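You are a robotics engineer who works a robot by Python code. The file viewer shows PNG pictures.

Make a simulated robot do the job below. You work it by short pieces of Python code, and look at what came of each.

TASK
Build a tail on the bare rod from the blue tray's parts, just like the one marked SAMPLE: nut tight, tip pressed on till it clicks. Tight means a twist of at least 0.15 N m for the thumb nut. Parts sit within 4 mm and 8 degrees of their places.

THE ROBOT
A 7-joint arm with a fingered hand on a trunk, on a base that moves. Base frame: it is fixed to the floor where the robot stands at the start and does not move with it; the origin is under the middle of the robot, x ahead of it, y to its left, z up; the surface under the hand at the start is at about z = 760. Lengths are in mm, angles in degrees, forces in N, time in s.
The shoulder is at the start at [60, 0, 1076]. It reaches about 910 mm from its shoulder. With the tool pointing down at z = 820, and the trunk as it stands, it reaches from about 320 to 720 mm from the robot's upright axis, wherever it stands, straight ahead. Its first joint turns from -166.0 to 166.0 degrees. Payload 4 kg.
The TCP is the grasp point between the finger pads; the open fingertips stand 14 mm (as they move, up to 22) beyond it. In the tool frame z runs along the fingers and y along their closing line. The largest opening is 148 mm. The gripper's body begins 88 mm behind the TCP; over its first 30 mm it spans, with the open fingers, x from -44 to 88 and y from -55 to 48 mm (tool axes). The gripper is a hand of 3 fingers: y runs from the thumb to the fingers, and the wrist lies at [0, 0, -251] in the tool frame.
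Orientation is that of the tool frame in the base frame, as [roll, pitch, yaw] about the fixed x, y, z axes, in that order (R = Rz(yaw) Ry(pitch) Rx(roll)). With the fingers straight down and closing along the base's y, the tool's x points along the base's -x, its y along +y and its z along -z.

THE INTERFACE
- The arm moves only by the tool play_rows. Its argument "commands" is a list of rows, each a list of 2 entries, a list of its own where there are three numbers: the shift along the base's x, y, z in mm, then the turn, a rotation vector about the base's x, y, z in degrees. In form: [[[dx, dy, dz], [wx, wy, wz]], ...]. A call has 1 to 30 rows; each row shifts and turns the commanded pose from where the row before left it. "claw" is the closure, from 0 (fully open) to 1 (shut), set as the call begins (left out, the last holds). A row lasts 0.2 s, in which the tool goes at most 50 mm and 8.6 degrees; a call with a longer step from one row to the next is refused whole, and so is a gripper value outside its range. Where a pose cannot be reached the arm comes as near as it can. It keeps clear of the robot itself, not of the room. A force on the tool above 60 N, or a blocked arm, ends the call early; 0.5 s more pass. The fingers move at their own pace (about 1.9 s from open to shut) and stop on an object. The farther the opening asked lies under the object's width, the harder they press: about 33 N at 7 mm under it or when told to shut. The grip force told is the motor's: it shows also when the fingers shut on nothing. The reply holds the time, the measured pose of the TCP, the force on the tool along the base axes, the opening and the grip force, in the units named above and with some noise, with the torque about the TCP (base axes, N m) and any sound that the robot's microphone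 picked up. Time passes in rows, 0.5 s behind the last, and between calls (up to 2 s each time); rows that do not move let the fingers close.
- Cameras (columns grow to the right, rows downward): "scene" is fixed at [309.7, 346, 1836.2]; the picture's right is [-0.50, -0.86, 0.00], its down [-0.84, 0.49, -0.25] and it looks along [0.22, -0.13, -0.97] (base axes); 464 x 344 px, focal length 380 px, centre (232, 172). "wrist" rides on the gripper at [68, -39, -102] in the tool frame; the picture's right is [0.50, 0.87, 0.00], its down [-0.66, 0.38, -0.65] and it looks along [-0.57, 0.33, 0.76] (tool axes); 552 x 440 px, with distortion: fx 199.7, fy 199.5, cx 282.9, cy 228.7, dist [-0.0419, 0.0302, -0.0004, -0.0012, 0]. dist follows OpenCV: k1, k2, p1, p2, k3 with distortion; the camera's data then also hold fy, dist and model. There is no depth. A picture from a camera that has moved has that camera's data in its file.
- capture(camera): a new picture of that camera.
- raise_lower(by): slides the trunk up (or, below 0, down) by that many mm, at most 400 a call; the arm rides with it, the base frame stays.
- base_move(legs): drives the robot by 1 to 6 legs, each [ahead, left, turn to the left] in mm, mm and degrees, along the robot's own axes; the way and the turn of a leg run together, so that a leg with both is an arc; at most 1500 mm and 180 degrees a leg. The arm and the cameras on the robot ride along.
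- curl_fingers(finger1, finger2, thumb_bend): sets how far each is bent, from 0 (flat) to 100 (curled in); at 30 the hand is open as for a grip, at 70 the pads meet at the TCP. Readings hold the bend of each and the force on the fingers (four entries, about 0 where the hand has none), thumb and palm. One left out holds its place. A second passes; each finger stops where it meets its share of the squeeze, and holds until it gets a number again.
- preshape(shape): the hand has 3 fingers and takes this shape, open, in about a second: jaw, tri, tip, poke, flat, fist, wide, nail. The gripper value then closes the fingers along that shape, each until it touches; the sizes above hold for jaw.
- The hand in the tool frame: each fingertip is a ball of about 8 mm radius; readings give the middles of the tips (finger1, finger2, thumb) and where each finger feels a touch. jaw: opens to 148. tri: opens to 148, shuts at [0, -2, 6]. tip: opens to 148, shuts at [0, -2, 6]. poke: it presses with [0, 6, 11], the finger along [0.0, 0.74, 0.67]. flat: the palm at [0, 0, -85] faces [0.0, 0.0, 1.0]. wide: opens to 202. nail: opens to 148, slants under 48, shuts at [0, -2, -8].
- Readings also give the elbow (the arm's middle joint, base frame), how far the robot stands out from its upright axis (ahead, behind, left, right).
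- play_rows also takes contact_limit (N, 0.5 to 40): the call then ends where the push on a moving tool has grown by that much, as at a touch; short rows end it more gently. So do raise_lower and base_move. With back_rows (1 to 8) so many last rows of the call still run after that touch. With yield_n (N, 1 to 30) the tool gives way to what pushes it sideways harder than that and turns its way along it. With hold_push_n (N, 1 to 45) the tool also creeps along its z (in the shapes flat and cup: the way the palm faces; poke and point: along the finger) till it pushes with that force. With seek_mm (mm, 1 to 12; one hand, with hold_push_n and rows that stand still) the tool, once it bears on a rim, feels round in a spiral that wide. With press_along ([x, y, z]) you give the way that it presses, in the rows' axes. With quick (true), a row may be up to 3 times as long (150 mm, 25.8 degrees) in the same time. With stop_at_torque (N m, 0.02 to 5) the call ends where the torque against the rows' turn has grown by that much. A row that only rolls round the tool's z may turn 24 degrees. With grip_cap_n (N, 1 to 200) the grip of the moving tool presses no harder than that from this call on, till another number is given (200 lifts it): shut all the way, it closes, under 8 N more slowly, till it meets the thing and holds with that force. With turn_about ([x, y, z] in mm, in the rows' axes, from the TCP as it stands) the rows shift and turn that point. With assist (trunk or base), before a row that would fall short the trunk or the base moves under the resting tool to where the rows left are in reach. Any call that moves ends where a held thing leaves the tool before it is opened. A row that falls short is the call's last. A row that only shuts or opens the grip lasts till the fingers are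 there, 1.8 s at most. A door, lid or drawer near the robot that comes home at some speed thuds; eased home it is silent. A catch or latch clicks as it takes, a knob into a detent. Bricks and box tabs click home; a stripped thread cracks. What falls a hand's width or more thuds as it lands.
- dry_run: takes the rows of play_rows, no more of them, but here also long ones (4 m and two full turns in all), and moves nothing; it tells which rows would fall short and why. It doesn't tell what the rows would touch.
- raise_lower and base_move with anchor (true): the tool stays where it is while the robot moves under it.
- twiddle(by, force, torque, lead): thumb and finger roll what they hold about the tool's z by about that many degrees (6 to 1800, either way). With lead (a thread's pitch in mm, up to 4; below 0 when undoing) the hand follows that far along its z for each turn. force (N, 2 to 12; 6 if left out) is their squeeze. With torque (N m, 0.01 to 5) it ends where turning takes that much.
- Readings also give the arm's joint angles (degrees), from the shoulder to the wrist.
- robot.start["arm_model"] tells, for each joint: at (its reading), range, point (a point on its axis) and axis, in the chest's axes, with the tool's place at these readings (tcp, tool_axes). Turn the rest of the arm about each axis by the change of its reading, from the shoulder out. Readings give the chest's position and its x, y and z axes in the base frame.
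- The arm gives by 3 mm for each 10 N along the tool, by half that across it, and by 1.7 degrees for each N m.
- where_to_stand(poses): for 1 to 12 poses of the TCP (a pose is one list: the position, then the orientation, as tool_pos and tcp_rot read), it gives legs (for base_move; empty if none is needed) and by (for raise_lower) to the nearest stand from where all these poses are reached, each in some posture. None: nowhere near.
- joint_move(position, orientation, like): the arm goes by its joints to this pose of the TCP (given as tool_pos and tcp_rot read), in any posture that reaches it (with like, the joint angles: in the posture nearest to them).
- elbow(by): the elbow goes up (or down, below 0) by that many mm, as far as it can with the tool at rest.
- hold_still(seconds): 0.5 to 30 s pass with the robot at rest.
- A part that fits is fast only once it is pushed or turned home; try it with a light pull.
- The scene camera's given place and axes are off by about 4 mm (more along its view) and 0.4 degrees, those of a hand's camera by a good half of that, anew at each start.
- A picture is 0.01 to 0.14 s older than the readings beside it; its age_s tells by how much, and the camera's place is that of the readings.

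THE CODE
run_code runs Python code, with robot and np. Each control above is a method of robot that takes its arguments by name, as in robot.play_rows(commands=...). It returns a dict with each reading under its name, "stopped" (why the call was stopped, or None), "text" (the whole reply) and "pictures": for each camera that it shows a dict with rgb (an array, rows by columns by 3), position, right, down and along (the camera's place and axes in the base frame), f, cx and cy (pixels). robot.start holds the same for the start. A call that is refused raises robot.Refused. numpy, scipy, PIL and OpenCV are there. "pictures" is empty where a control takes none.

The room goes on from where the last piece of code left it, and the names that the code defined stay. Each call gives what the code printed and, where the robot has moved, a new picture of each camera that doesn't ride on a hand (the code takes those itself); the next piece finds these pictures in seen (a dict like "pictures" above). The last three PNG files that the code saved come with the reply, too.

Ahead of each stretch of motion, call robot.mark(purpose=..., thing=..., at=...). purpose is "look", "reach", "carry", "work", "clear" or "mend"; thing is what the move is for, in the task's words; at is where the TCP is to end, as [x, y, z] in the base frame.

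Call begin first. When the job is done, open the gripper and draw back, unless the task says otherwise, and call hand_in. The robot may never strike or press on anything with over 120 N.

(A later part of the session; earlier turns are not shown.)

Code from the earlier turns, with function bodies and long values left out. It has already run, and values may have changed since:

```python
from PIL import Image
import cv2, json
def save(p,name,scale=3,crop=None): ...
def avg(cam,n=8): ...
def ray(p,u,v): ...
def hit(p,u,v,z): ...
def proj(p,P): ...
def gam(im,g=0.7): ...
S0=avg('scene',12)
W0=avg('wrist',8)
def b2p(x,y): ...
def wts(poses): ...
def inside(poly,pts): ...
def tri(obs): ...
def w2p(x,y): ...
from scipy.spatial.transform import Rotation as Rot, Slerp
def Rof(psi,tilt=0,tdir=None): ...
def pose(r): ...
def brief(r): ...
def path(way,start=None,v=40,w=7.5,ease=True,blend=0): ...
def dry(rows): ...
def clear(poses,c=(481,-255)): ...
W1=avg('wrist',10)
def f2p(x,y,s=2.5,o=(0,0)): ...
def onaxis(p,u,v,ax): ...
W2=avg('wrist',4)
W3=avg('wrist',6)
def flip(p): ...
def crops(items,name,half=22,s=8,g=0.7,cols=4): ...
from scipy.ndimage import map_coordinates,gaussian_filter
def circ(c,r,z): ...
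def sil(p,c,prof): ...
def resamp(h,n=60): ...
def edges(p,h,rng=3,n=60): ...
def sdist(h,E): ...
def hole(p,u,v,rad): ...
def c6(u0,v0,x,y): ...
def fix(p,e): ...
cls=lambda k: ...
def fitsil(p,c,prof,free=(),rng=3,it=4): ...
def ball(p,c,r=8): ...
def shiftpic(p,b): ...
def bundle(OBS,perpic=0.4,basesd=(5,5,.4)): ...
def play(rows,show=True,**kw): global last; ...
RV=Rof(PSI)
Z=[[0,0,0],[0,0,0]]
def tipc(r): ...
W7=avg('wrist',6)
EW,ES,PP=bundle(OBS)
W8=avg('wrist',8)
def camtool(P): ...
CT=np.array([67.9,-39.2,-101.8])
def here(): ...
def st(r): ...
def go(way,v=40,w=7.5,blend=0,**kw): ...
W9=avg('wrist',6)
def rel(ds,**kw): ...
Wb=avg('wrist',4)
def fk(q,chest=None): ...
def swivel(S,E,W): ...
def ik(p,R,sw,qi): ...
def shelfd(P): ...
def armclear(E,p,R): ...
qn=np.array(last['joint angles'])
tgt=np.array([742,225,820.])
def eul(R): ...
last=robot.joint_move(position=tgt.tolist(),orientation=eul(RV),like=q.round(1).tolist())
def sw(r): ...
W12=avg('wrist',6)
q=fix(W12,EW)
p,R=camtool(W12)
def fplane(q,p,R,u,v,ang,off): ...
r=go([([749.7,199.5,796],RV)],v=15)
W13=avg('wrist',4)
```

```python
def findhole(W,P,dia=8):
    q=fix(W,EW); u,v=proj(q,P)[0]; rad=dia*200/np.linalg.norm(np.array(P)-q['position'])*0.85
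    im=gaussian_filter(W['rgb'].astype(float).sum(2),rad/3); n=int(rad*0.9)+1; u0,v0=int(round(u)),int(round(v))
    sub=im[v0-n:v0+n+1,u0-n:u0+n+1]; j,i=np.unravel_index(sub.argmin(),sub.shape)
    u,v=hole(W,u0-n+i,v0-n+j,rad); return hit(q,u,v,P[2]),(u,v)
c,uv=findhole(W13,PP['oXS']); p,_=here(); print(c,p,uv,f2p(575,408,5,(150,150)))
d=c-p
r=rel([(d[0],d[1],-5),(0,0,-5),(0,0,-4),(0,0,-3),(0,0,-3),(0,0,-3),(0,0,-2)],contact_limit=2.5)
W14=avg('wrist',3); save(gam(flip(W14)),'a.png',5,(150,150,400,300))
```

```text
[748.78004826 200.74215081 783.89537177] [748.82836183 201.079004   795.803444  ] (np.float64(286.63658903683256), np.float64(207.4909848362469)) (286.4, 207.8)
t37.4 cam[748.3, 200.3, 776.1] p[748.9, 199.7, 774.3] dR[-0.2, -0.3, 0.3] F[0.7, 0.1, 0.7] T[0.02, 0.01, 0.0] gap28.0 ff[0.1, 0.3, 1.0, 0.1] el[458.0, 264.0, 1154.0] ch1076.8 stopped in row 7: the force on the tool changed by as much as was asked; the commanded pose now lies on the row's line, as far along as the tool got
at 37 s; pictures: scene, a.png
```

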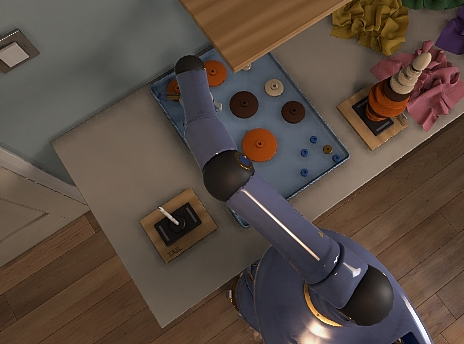

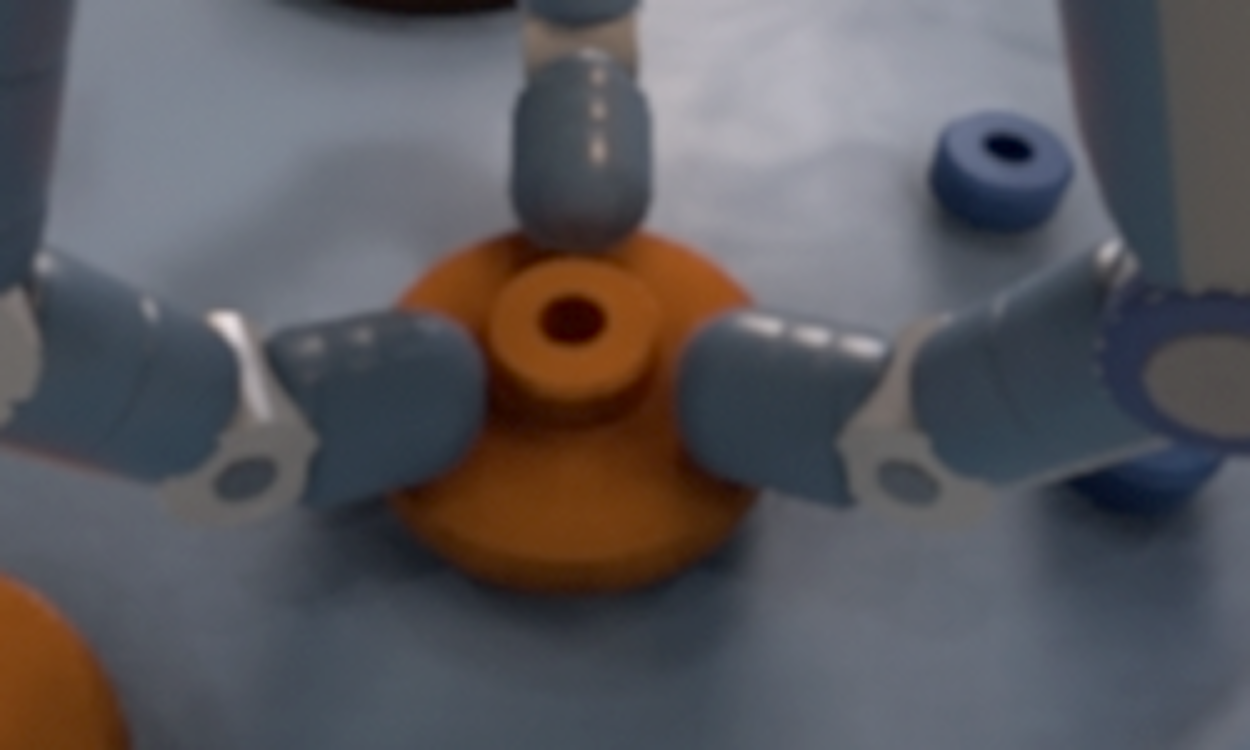

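```python
r=play([Z,Z],claw=1.0,grip_cap_n=8,hold_push_n=2); print(tipc(r),r.get('touch'))
W15=avg('wrist',2)
robot.mark(purpose='carry',thing='small orange disc',at=[489,413,1000])
r=rel([(0,0,6),(0,3,8),(-2,10,10),(-3,14,8)]); print(tipc(r),r.get('touch'))
W16=avg('wrist',3)
def pair(Ws,name='a.png',box=(185,150,355,290),s=4,g=0.7):
    Image.fromarray(cv2.resize(np.hstack([gam(flip(W),g)[box[1]:box[3],box[0]:box[2]] for W in Ws]),None,fx=s,fy=s,interpolation=cv2.INTER_CUBIC)).save(name)
pair([W15,W16])
```

```text
t39.4 cam[748.9, 200.9, 775.5] p[749.4, 200.5, 775.0] dR[-0.1, -0.4, 0.3] F[0.5, 0.2, 1.7] T[0.02, -0.02, -0.01] gap18.9 ff[6.5, 4.5, 6.7, 0.0] el[454.0, 266.0, 1153.0] ch1076.8 mean force: [-0.47, 0.14, 3.02]
(array([ 2.18094719, -0.9713117 , -9.13333333]), np.float64(16.00695177100619)) [[11.7, 5.2, -6.0], [-7.8, 3.2, -9.5], [0.7, -11.6, -7.9]]
t40.7 cam[743.5, 227.9, 804.5] p[743.0, 227.7, 806.4] dR[-0.3, -0.4, 0.3] F[1.0, 0.1, -0.8] T[0.01, 0.02, 0.01] gap18.3 ff[5.6, 4.7, 6.1, 0.0] el[445.0, 282.0, 1175.0] ch1076.8 
(array([ 2.18094719, -0.9713117 , -9.13333333]), np.float64(16.00695177100619)) [[11.4, 5.2, -7.6], [-7.6, 2.8, -8.1], [0.4, -12.9, -8.3]]
at 41 s; pictures: scene, a.png
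```

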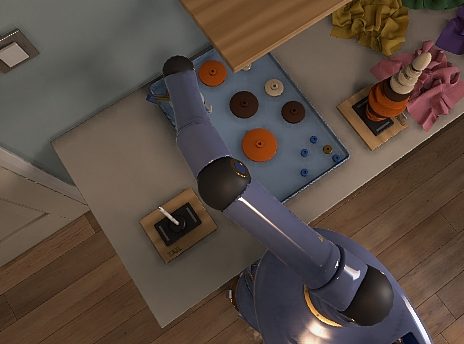

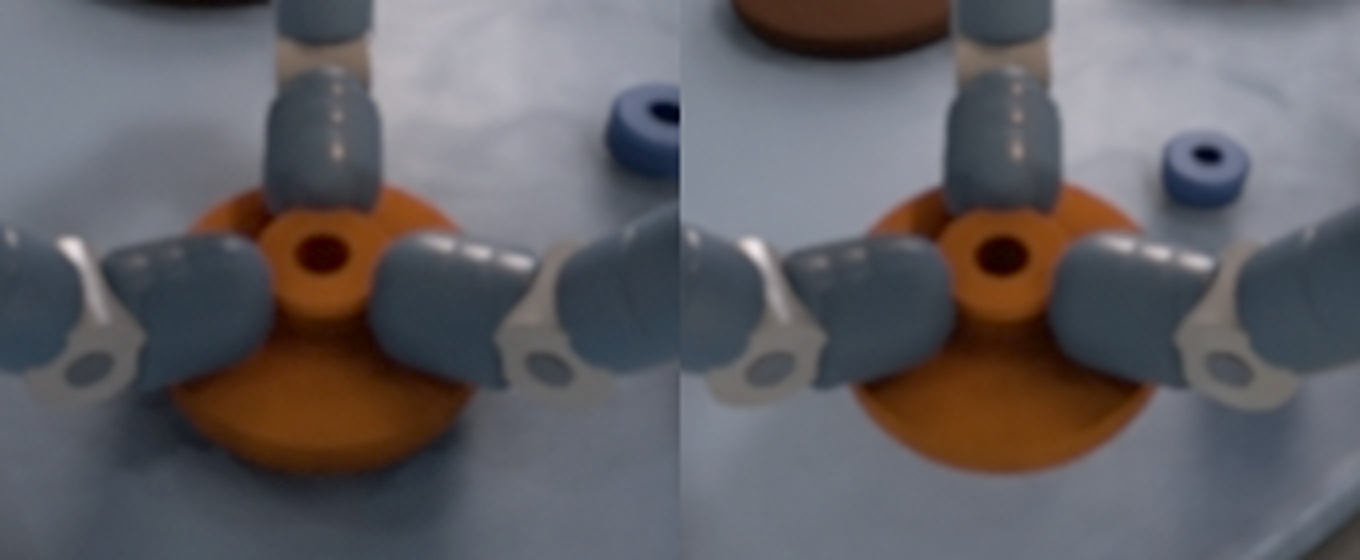

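```python
def held(W,dz,dia=8):
    p,R=camtool(W); c,uv=findhole(W,p+[0,0,dz],dia); return c-p
print(held(W15,8.4),held(W16,8.4),RV@tipc(last)[0])
for W in(W8,Wb):
    q=fix(W,EW); print(camtool(W)[0].round(1))
print('Wb tip',hit(fix(Wb,EW),*f2p(1256-1020,549,3,(185,60)),1073),'W8',hit(fix(W8,EW),*f2p(504,598,8,(205,175)),1073))
r=go([([690,310,900],RV),([560,400,1120],RV),([489,412,1135],RV),([489,412,1115],RV)],blend=1.2); print(sw(r),r['joint angles'])
W17=avg('wrist',6); pair([Wb,W17],box=(205,160,335,360),s=6)
```

```text
[-0.61441764  0.33969081  8.4       ] [-0.36948032  0.77956959  8.4       ] [1.40309982 1.9316542  9.13333333]
[ 490.1  409.4 1109.4]
[ 489.   413.1 1100.3]
Wb tip [ 489.35449273  411.96223153 1073.        ] W8 [ 488.01342102  410.16891284 1073.        ]
t43.9 cam[488.7, 412.3, 1116.7] p[489.6, 412.8, 1117.3] dR[0.2, -0.0, -0.3] F[0.5, -0.5, 0.2] T[0.0, -0.03, 0.01] gap18.5 ff[6.0, 4.9, 6.1, 0.1] el[188.0, 290.0, 1388.0] ch1076.5 
24 [-85.6, 21.6, -64.6, 89.7, 19.8, 81.1, 79.8]
at 44 s; pictures: scene, a.png
```

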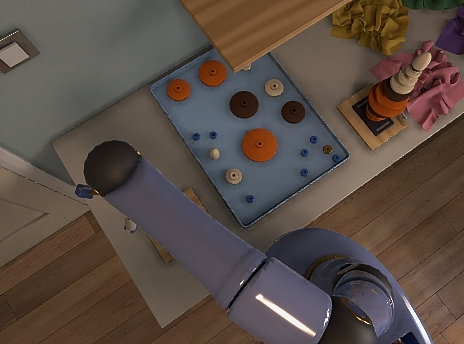

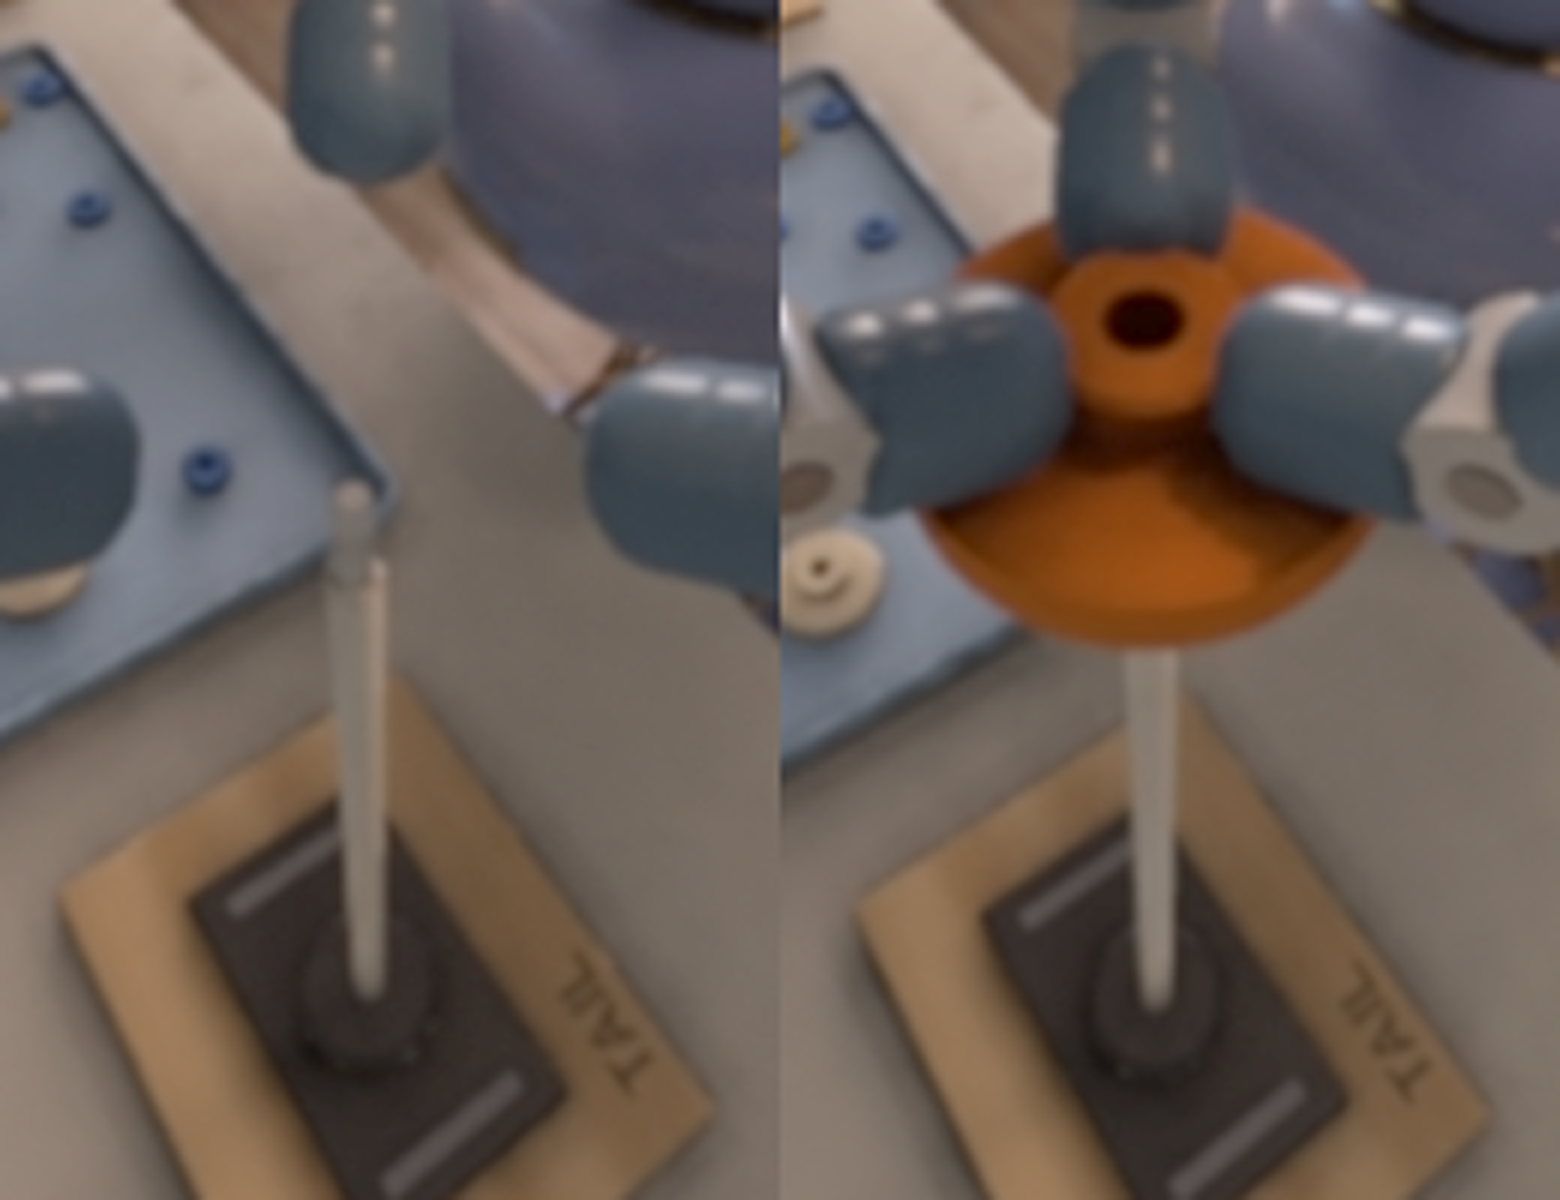

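```python
ROD=np.array([489.3,412.0])
def rodlat(W,zs):
    """sideways offset (mm, along the picture's right) of the rod from ROD"""
    q=fix(W,EW); e=q['right']*[1,1,0]; e/=np.linalg.norm(e); s=np.arange(-10,10.01,.1); im=W['rgb'].astype(float); out=[]
    for z in zs:
        X=proj(q,np.r_[ROD,z]+s[:,None]*e)
        C=np.stack([map_coordinates(im[...,k],[X[:,1],X[:,0]],order=3,mode='nearest') for k in range(3)],-1)
        G=np.linalg.norm(np.gradient(C,axis=0),axis=1); best=None
        sc=np.array([np.sqrt(G[:-w][:120]*G[w:][:120]) for w in range(70,82)]); j,i=np.unravel_index(sc.argmax(),sc.shape)
        out.append((s[i]+(70+j)*.05))
    return np.array(out),e[:2]
for W in(W8,W9,Wb,W17):
    o,e=rodlat(W,np.arange(900,1030,10)); print(o.round(1),np.median(o).round(2))
hv=held(W17,8.4); print(hv)
```

```text
[-0.4 -0.4 -0.3 -0.3 -0.3 -0.1  0.  -0.2 -0.3 -0.5 -0.3 -0.3 -0.3] -0.25
[1.  1.1 1.1 1.  1.2 1.5 1.3 1.5 1.4 1.2 1.4 1.4 1.3] 1.35
[-0.5 -0.5 -0.5 -0.8 -0.7 -0.2 -0.4 -0.5 -0.4 -0.3 -0.2 -0.3 -0.3] -0.35
[-2.  -1.9 -2.1 -1.8 -2.  -1.7 -1.4 -1.8 -1.9 -1.9 -1.9 -1.9 -1.8] -1.85
[-0.61955372  0.29639733  8.4       ]
at 44 s; pictures: none, as the robot has not moved
```

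```python
r=rel([(-0.9,-0.4,-5)]+[(0,0,-5)]*17,contact_limit=3.5,yield_n=1.5)
W18=avg('wrist',3); pair([W18],box=(205,140,335,340),s=6)
```

```text
t46.9 cam[489.2, 411.0, 1063.5] p[488.6, 411.7, 1062.6] dR[0.1, 0.0, -0.2] F[-0.1, -0.4, 2.3] T[0.04, -0.03, -0.01] gap19.3 ff[6.7, 5.7, 7.1, 0.0] el[188.0, 301.0, 1381.0] ch1076.5 stopped in row 13: the force on the tool changed by as much as was asked; the commanded pose now lies on the row's line, as far along as the tool got
at 47 s; pictures: scene, a.png
```

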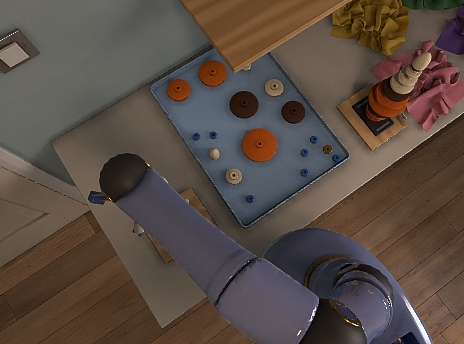

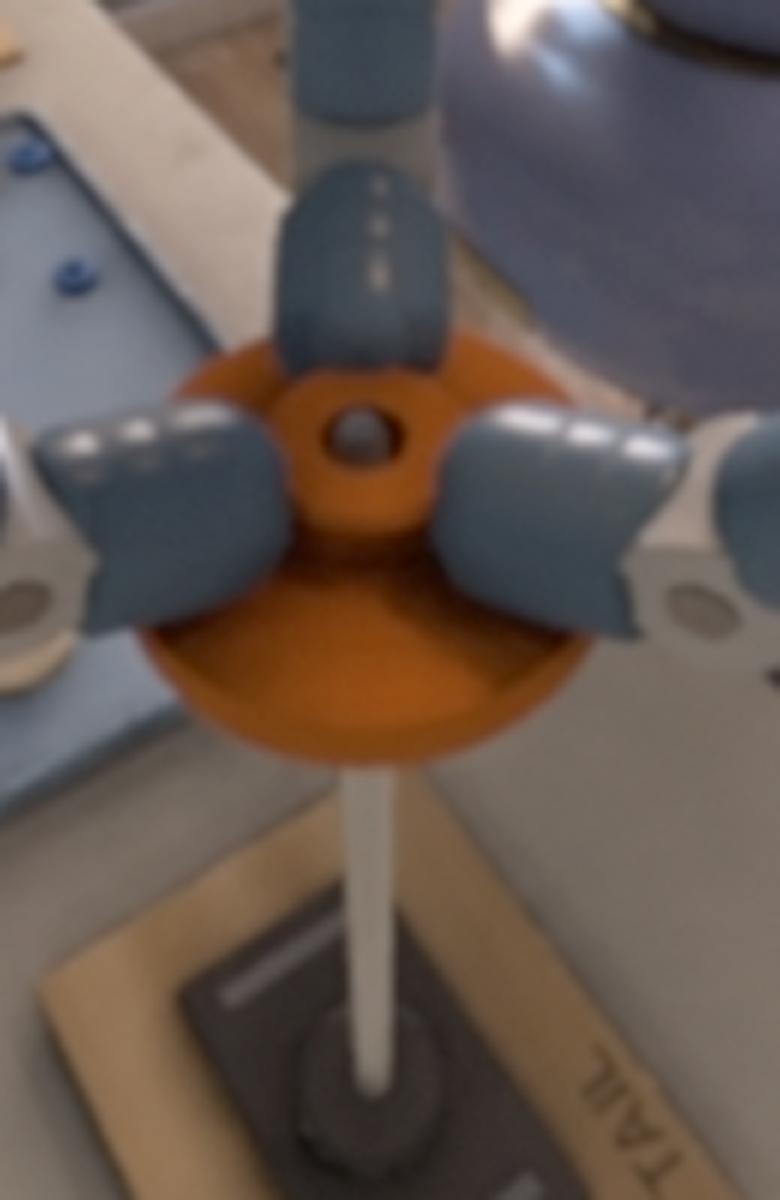

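```python
ED=np.array([.5,.866,0]); EL=np.array([.866,-.5,0])
pts=[0.2*EL+1.2*ED,0.2*EL+0.4*ED,0.2*EL-0.5*ED,0.2*EL-1.4*ED,0.2*EL-0.6*ED,0.2*EL]
ds=np.diff(np.array([[0,0,0]]+pts),axis=0)
r=rel(ds,hold_push_n=3)
W19=avg('wrist',3); pair([W19],box=(205,100,335,300),s=6)
```

```text
t48.3 cam[489.0, 409.6, 1061.6] p[488.7, 411.1, 1062.8] dR[0.1, -0.0, -0.3] F[-0.1, -0.4, -0.1] T[0.0, -0.05, 0.01] gap18.8 ff[5.9, 5.8, 5.9, 0.1] el[188.0, 301.0, 1381.0] ch1076.5
at 48 s; pictures: scene, a.png
```

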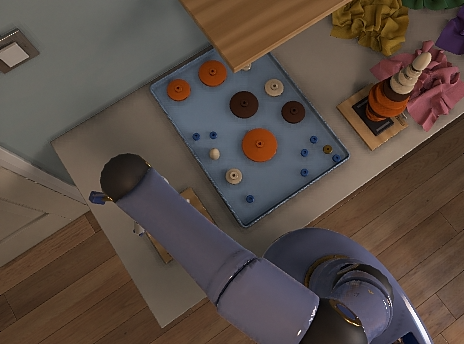

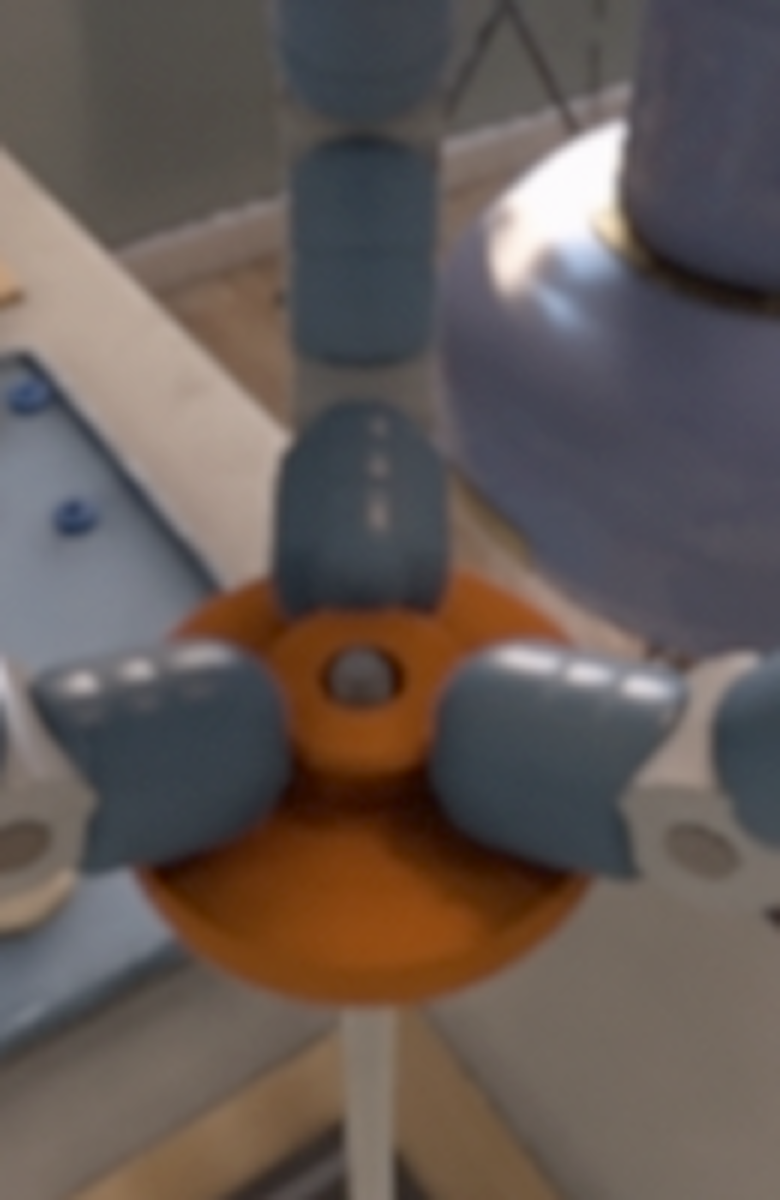

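```python
r=rel([(0,0,-2),(0,0,-3)]+[(0,0,-5)]*11,contact_limit=4,yield_n=1.5)
W19=avg('wrist',3); pair([W19],box=(205,80,335,300),s=5)
```

```text
t51.4 cam[488.6, 409.8, 1001.4] p[488.7, 410.5, 1000.9] dR[0.0, 0.1, -0.3] F[-0.1, -1.3, 0.0] T[0.02, 0.01, 0.04] gap19.0 ff[5.9, 5.6, 6.5, 0.0] el[200.0, 318.0, 1367.0] ch1076.5
at 51 s; pictures: scene, a.png
```

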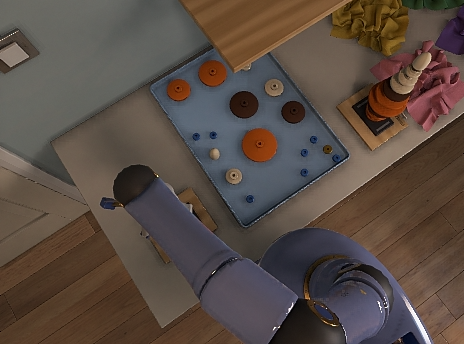

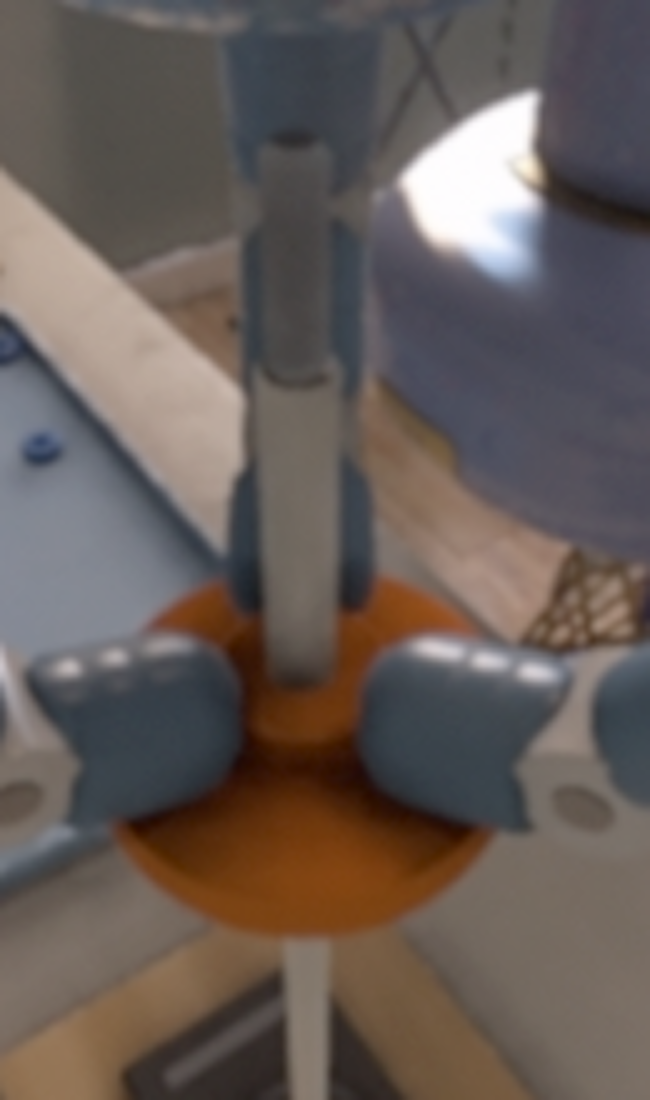

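```python
robot.mark(purpose='clear',thing='small orange disc',at=[489,411,1095])
r=play([Z],claw=0.81)
r=go([([489,411,1095],RV)],v=35)
Wb2=avg('wrist',4); pair([Wb2],'b.png',box=(205,200,335,360),s=5)
S=fix(S0,ES)
def ortho(q,rgb,z,x0,x1,y0,y1,res=0.5):
    xs=np.arange(x1,x0,-res); ys=np.arange(y1,y0,-res); Y,X=np.meshgrid(ys,xs)
    P=np.c_[X.ravel(),Y.ravel(),np.full(X.size,z)]; uv=proj(q,P).astype(np.float32); uv[(P-q['position'])@q['along']<0.45*np.linalg.norm(P-q['position'],axis=1)]=-9
    im=cv2.remap(gam(rgb),uv[:,0].reshape(X.shape),uv[:,1].reshape(X.shape),cv2.INTER_CUBIC)
    for x in range(int(np.ceil(x0/50))*50,x1,50): cv2.line(im,(0,int((x1-x)/res)),(12,int((x1-x)/res)),(255,255,0)); cv2.putText(im,str(x),(14,int((x1-x)/res)+4),0,.4,(255,255,0))
    for y in range(int(np.ceil(y0/50))*50,y1,50): cv2.line(im,(int((y1-y)/res),0),(int((y1-y)/res),12),(255,255,0)); cv2.putText(im,str(y),(int((y1-y)/res)-10,24),0,.4,(255,255,0))
    return im
Image.fromarray(ortho(S,S0['rgb'],778,360,950,-140,320)).save('a.png')
q=fix(W12,EW)
for x,y in[(113,352),(1288,380),(1000,620),(700,862),(420,1098),(60,700),(400,298),(795,190)]: print((x,y),hit(q,*f2p(x,y),780).round())
print(tri([(q,*f2p(1288,379)),(fix(W7,EW),*f2p(684,667))]),tri([(q,*f2p(112,352)),(fix(W7,EW),*f2p(68,644))]),tri([(fix(W3,EW),*f2p(543,357)),(fix(W2,EW),*f2p(1135,842)),(fix(W1,EW),*f2p(818,1015))]))
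```

```text
t52.7 cam[488.7, 410.0, 1001.0] p[488.7, 410.7, 1000.5] dR[-0.0, 0.1, -0.3] F[1.6, -0.3, 0.2] T[0.01, 0.0, -0.03] gap27.5 ff[0.0, 0.1, 0.1, 0.1] el[200.0, 318.0, 1367.0] ch1076.5 mean force: [-0.21, -0.63, -0.08] | heard: thud
t53.9 cam[488.5, 412.3, 1095.2] p[488.4, 413.1, 1094.9] dR[0.1, -0.1, -0.3] F[-0.3, -0.2, -0.1] T[0.01, -0.01, 0.01] gap27.2 ff[0.0, 0.0, 0.1, 0.0] el[191.0, 289.0, 1386.0] ch1076.5 
(113, 352) [916. -72. 780.]
(1288, 380) [400. 258. 780.]
(1000, 620) [645. 277. 780.]
(700, 862) [766. 283. 780.]
(420, 1098) [831. 287. 780.]
(60, 700) [903. 157. 780.]
(400, 298) [771. -67. 780.]
(795, 190) [ 404. -119.  780.]
(array([394.12142006, 257.11837085, 778.08432245]), [0.3078667638232784, 0.30786676382330314]) (array([918.82721051, -76.83510563, 778.20868488]), [0.2807706702640158, 0.28077067026391006]) (array([ 410.37273226, -115.76219458,  775.79457823]), [2.2526080450147514, 2.827160674488249, 4.738065565015982])
at 54 s; pictures: scene, b.png, a.png
```

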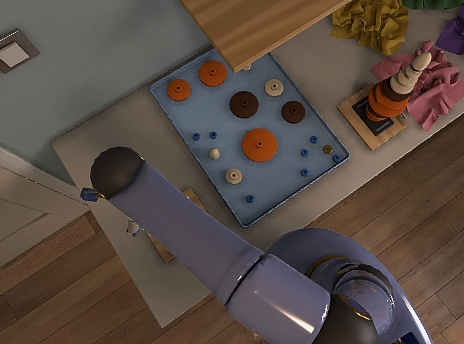

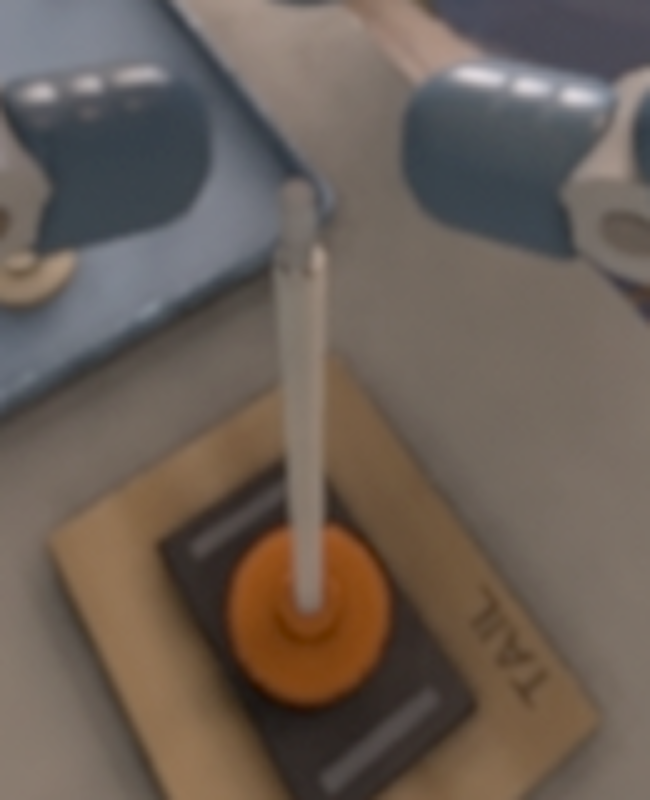

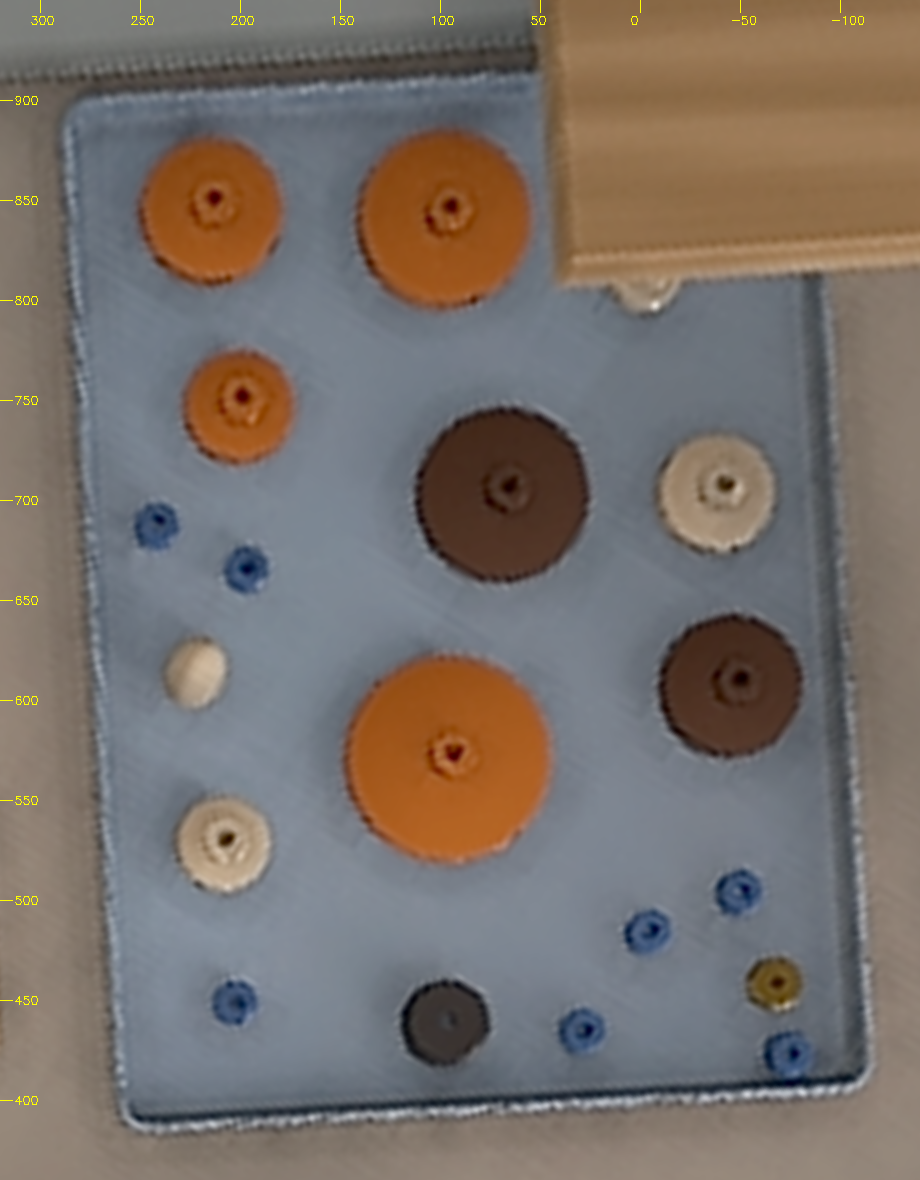

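```python
q7=fix(W7,EW); print('egg',tri([(q7,*f2p(451,752)),(S,*b2p(448,683)),(fix(W0,EW),*w2p(908,745))]))
print('egg top',tri([(fix(W0,EW),*w2p(918,792)),(q7,*f2p(447,738))]), 'egg foot',hit(fix(W0,EW),*w2p(900,715),765))
print('bracket',hit(fix(W2,EW),*f2p(186,250),1098),hit(fix(W2,EW),*f2p(722,417),1098))
EGG=np.array([613,222.]); FLOOR=764.7
on_tray={k:PP[k].copy() for k in PP if k not in('blk','oXS')}
RAD=dict(oXS=27.5,oS=35.5,bL=43,oL=51,oM=43.5,bS=35,cL=29,cM=23.5,cS=18,nut=13)
def handpts(gap):
    t=gap/2+8; out=[]
    for a in(30,150,-90):
        e=np.array([np.cos(np.radians(a)),np.sin(np.radians(a))])
        J=np.array([(t,-8,8),(t+20,-18,10),(t*.45+49,-47,13),(42,-88,14)])
        for i in range(3):
            for s in(0,.5): r,z,k=J[i]*(1-s)+J[i+1]*s; out.append([*(e*r),z,k])
    out+=[[68,-39,-102,28],[0,0,-125,50]]; return np.array(out)
def cyl(P,c,r,z1): return np.hypot(np.maximum(np.hypot(*(P[:,:2]-c[:2]).T)-r,0),np.maximum(P[:,2]-z1,0))
def elbow_at(p,R,s):
    S_=np.array(last['chest position'])+[60,0,0]; W=p+R@[0,0,-251]; L=np.linalg.norm(W-S_); d=(W-S_)/L; a=(338.6**2-325.5**2+L*L)/(2*L); h=np.sqrt(max(338.6**2-a*a,0))
    l=np.cross([0,0,1],d); l/=np.linalg.norm(l); u=np.cross(d,l); return S_+a*d+h*(u*np.cos(np.radians(s))+l*np.sin(np.radians(s))),L
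def check(ps,gap=28,skip=(),load=None,swv=25,H=None):
    H=handpts(gap) if H is None else H; out={}
    for i in range(len(ps)-1):
      for s in(0,.5,1):
        p=ps[i][0]*(1-s)+ps[i+1][0]*s; R=ps[i+1 if s>.4 else i][1]; P=p+H[:,:3]@R.T; k=H[:,3]
        if load: 
            L=np.vstack([circ((0,0),load[0],load[1])[::6],[[0,0,load[1]]]]); P=np.vstack([P,p+L@R.T]); k=np.r_[k,np.zeros(len(L))]
        o={'rod':(cyl(P,ROD,4,1074)-k).min(),'sample':(cyl(P,np.array([482,-245]),53,1120)-k).min(),'shelf':min(armclear(elbow_at(p,R,swv)[0],p,R),(shelfd(P)-k).min()),'reach':662-elbow_at(p,R,swv)[1]}
        if 'egg' not in skip: o['egg']=(cyl(P,EGG,15.5,822)-k).min()
        for n,c in on_tray.items():
            if n not in skip: o[n]=(cyl(P,c,RAD.get(n,10.5),777 if n in RAD else 775)-k).min(); o[n]=min(o[n],(cyl(P,c,10.5,c[2])-k).min())
        for n in o: out[n]=min(out.get(n,1e9),o[n])
    return {n:round(float(v)) for n,v in out.items() if v<40}
Rs=Rof(-133); c=PP['s2']
way=[([540,390,1085],RV),([640,290,880],Rs),([c[0],c[1]+8,805],Rs),([c[0],c[1],787],Rs)]
rows,ps=path(way,start=here(),blend=1); print(len(rows),check(ps,skip=('s2',)),check([([c[0],c[1],z],Rs) for z in(0,)] and [(np.array([c[0],c[1],z]),Rs) for z in(787,765)],skip=('s2',)))
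```

```text
egg (array([614.40503249, 222.84551172, 780.15292565]), [1.6495049273426332, 1.2922505180300237, 2.035769444756168])
egg top (array([611.45992671, 221.35542321, 806.67683822]), [3.9560466849603464, 3.9560466849603535]) egg foot [615.00279057 220.49428663 765.        ]
bracket [ 938.77080084   76.05520136 1098.        ] [1001.48120773 -803.47043677 1098.        ]
13 {'rod': 17, 'shelf': 33, 'egg': 13, 's1': 26} {'shelf': 33, 'egg': 18, 'oL': 31, 's1': 16}
at 54 s; pictures: none, as the robot has not moved
```

```python
robot.mark(purpose='reach',thing='blue spacer',at=[667,196,765])
r=play(rows); print(sw(r),armclear(r['elbow'],*here()))
W20=avg('wrist',3); c,uv=findhole(W20,PP['s2']); p,_=here(); print(c,p)
crops([(W20,*uv,[uv])],'a.png',half=70,s=6,cols=1)
```

```text
t57.1 cam[670.7, 194.4, 789.3] p[668.3, 195.9, 788.5] dR[0.1, 0.2, -12.6] F[0.8, 0.0, 0.0] T[-0.02, 0.0, -0.01] gap27.2 ff[0.1, 0.1, 0.0, 0.0] el[422.0, 294.0, 1223.0] ch1076.8 
35 34.0
[668.45721354 196.50831032 774.59079539] [670.69919152 194.44324278 789.29126638]
at 57 s; pictures: scene, a.png
```

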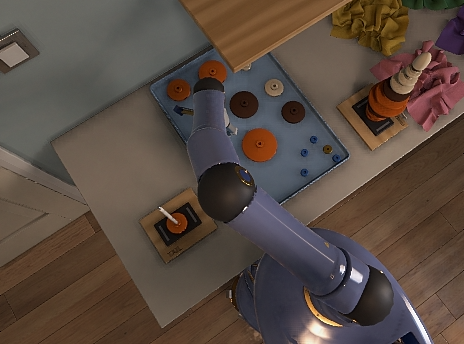

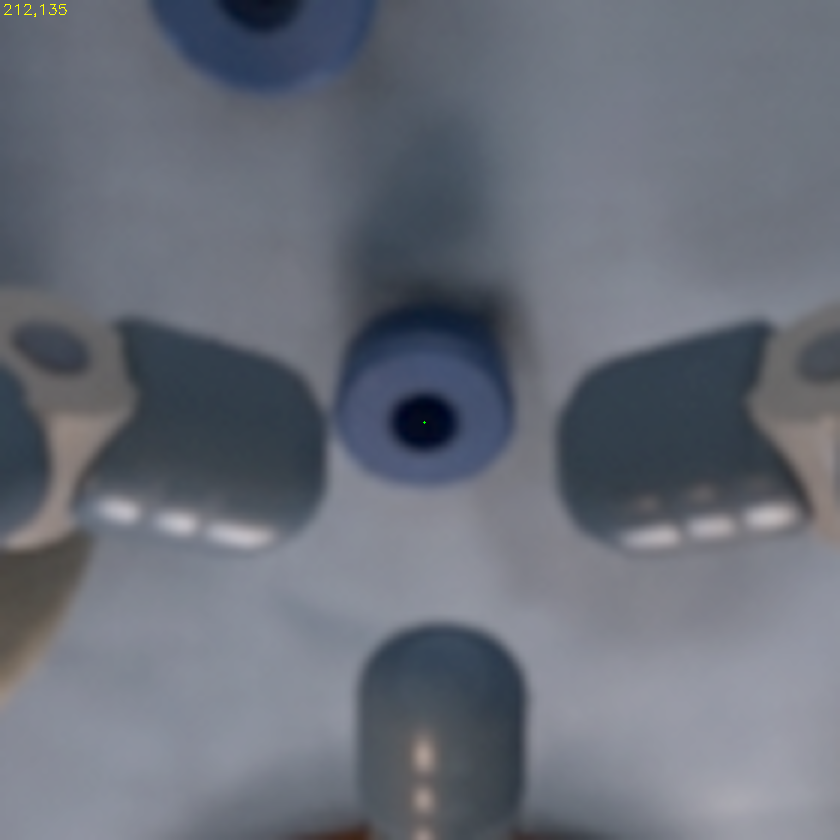

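```python
def camdir():
    p,R=here(); e=R@CT; e[2]=0; return e/np.linalg.norm(e)
def down_to(c,ztouch,bias=1.2):
    p,_=here(); d=c-p+camdir()*bias; n=int(np.ceil((p[2]-ztouch-8)/5)); h=(p[2]-ztouch-8)/max(n,1)
    ds=[(d[0]/2,d[1]/2,-h)]*2+[(0,0,-h)]*(n-2) if n>=2 else [(d[0],d[1],-max(h,0))]
    return rel(ds+[(0,0,-3)]*5,contact_limit=2.5)
r=down_to(c,765); Wa=avg('wrist',2)
assert r['stopped'] and here()[0][2]<768
r=play([Z,Z],claw=1.0,grip_cap_n=8,hold_push_n=2); print(tipc(r),r.get('touch')); zg=here()[0][2]
robot.mark(purpose='carry',thing='blue spacer',at=[489,411,1000])
r=rel([(0,0,6),(0,1,9),(0,5,12)])
W21=avg('wrist',3); pair([Wa,W21])
```

```text
t59.3 cam[667.8, 198.7, 763.2] p[668.9, 197.6, 764.2] dR[0.0, 0.2, -12.6] F[-0.1, 0.7, 0.7] T[0.02, 0.01, 0.0] gap28.0 ff[0.0, 0.5, 0.5, 0.1] el[422.0, 297.0, 1205.0] ch1075.7 stopped in row 9: the force on the tool changed by as much as was asked; the commanded pose now lies on the row's line, as far along as the tool got
t60.5 cam[668.1, 197.0, 762.1] p[667.9, 197.6, 764.0] dR[0.0, 0.2, -12.6] F[-0.7, 0.0, 0.8] T[-0.02, 0.01, -0.04] gap19.3 ff[5.4, 5.7, 5.0, 0.0] el[426.0, 297.0, 1204.0] ch1075.7 mean force: [0.21, 0.0, 0.19]
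(array([ 0.04327271, -1.02275698, -9.2       ]), np.float64(16.47924289695362)) [[10.3, 4.9, -8.7], [-10.0, 3.7, -8.3], [0.6, -10.7, -8.9]]
t61.6 cam[668.9, 204.2, 788.9] p[667.8, 204.1, 787.3] dR[0.0, 0.1, -12.6] F[-0.6, -0.2, -0.1] T[-0.02, 0.04, 0.0] gap19.0 ff[5.2, 5.2, 4.7, 0.0] el[413.0, 300.0, 1221.0] ch1075.7
at 62 s; pictures: scene, a.png
```

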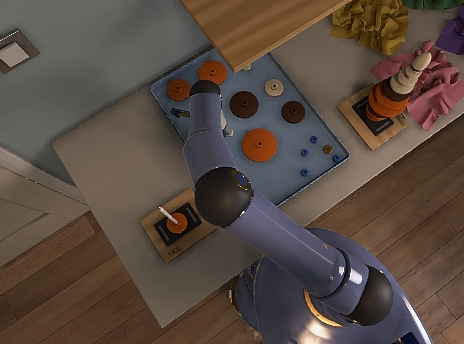

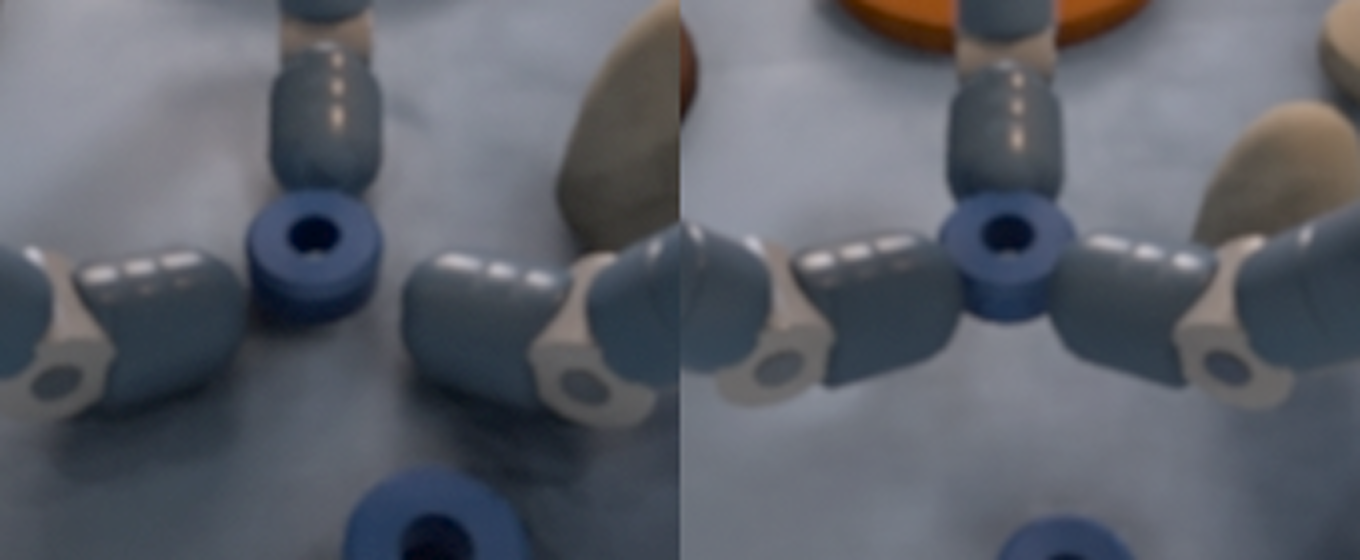

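```python
del on_tray['s2']
way=[([650,260,870],Rs),([555,390,1110],RV),([489,411.5,1125],RV),([489,411.5,1100],RV)]
rows,ps=path(way,start=here(),blend=1.2); print(len(rows),check(ps[1:],gap=19,load=(11,0)))
r=play(rows,grip_cap_n=12)
W22=avg('wrist',6); pair([W22],box=(205,160,335,360),s=6)
o,e=rodlat(W22,np.arange(900,1040,10)); print(o.round(1),np.median(o),held(W22,12.3),RV@tipc(r)[0])
```

```text
14 {'rod': 26, 'egg': 13, 's1': 31}
t64.7 cam[487.4, 411.9, 1099.9] p[488.3, 412.9, 1100.1] dR[-0.2, 0.1, -0.0] F[-0.4, 0.2, 0.4] T[0.01, 0.02, 0.0] gap18.6 ff[8.3, 8.4, 9.8, 0.1] el[191.0, 288.0, 1385.0] ch1075.5 
[-1.2 -0.9 -1.  -1.  -1.2 -0.8 -0.8 -0.9 -0.8 -0.9 -0.9 -0.8 -0.8 -0.8] -0.8500000000000183 [-1.88763128e+00  3.32222117e-03  1.23000000e+01] [-0.43927131  1.53472604  9.5       ]
at 65 s; pictures: scene, a.png
```

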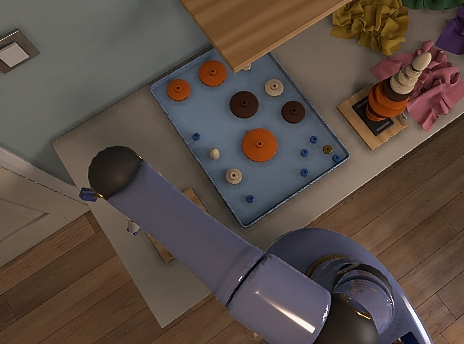

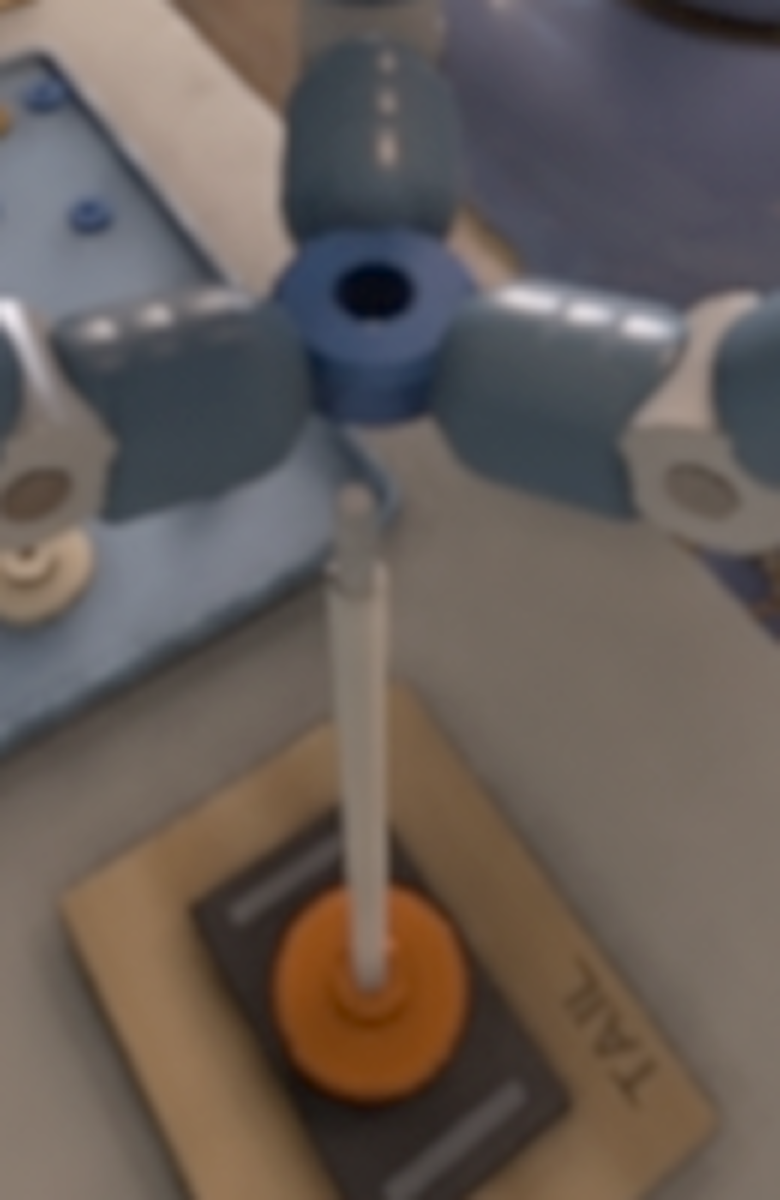

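```python
t=hit(fix(W22,EW),*f2p(355,497,6,(205,160)),1073); print(t,(t[:2]-ROD)@ED[:2])
d=2.4*EL+0.9*ED
r=rel([(d[0]/2,d[1]/2,-7),(d[0]/2,d[1]/2,-7),(0,0,-5),(0,0,-2)])
W23=avg('wrist',3); o,e=rodlat(W23,np.arange(900,1040,10)); p,_=here(); hv=held(W23,12.3); print('lat err',np.median(o)-(p+hv-np.r_[ROD,0])@EL)
r=play([Z]*3,hold_push_n=4,seek_mm=3)
W24=avg('wrist',3); pair([W23,W24],box=(205,80,335,300),s=5)
```

```text
[ 487.58477896  410.7984727  1073.        ] -1.8981331616731534
t65.9 cam[490.6, 411.4, 1079.0] p[490.3, 412.0, 1079.0] dR[-0.2, 0.2, -0.0] F[1.1, -0.3, -0.6] T[0.01, 0.01, 0.0] gap18.3 ff[8.0, 8.4, 10.1, 0.0] el[194.0, 296.0, 1378.0] ch1075.5 
lat err 0.4543042221786754
t82.0 cam[492.9, 410.9, 1004.9] p[490.1, 412.0, 1003.8] dR[-0.1, 0.2, 0.0] F[0.0, -1.0, 0.1] T[0.03, 0.0, -0.01] gap18.4 ff[7.6, 10.0, 9.8, 0.1] el[202.0, 315.0, 1368.0] ch1075.5 mean force: [-0.06, -0.63, 0.4] | the tool went since the first touch: [0.3, -0.8, -44.4]
at 82 s; pictures: scene, a.png
```

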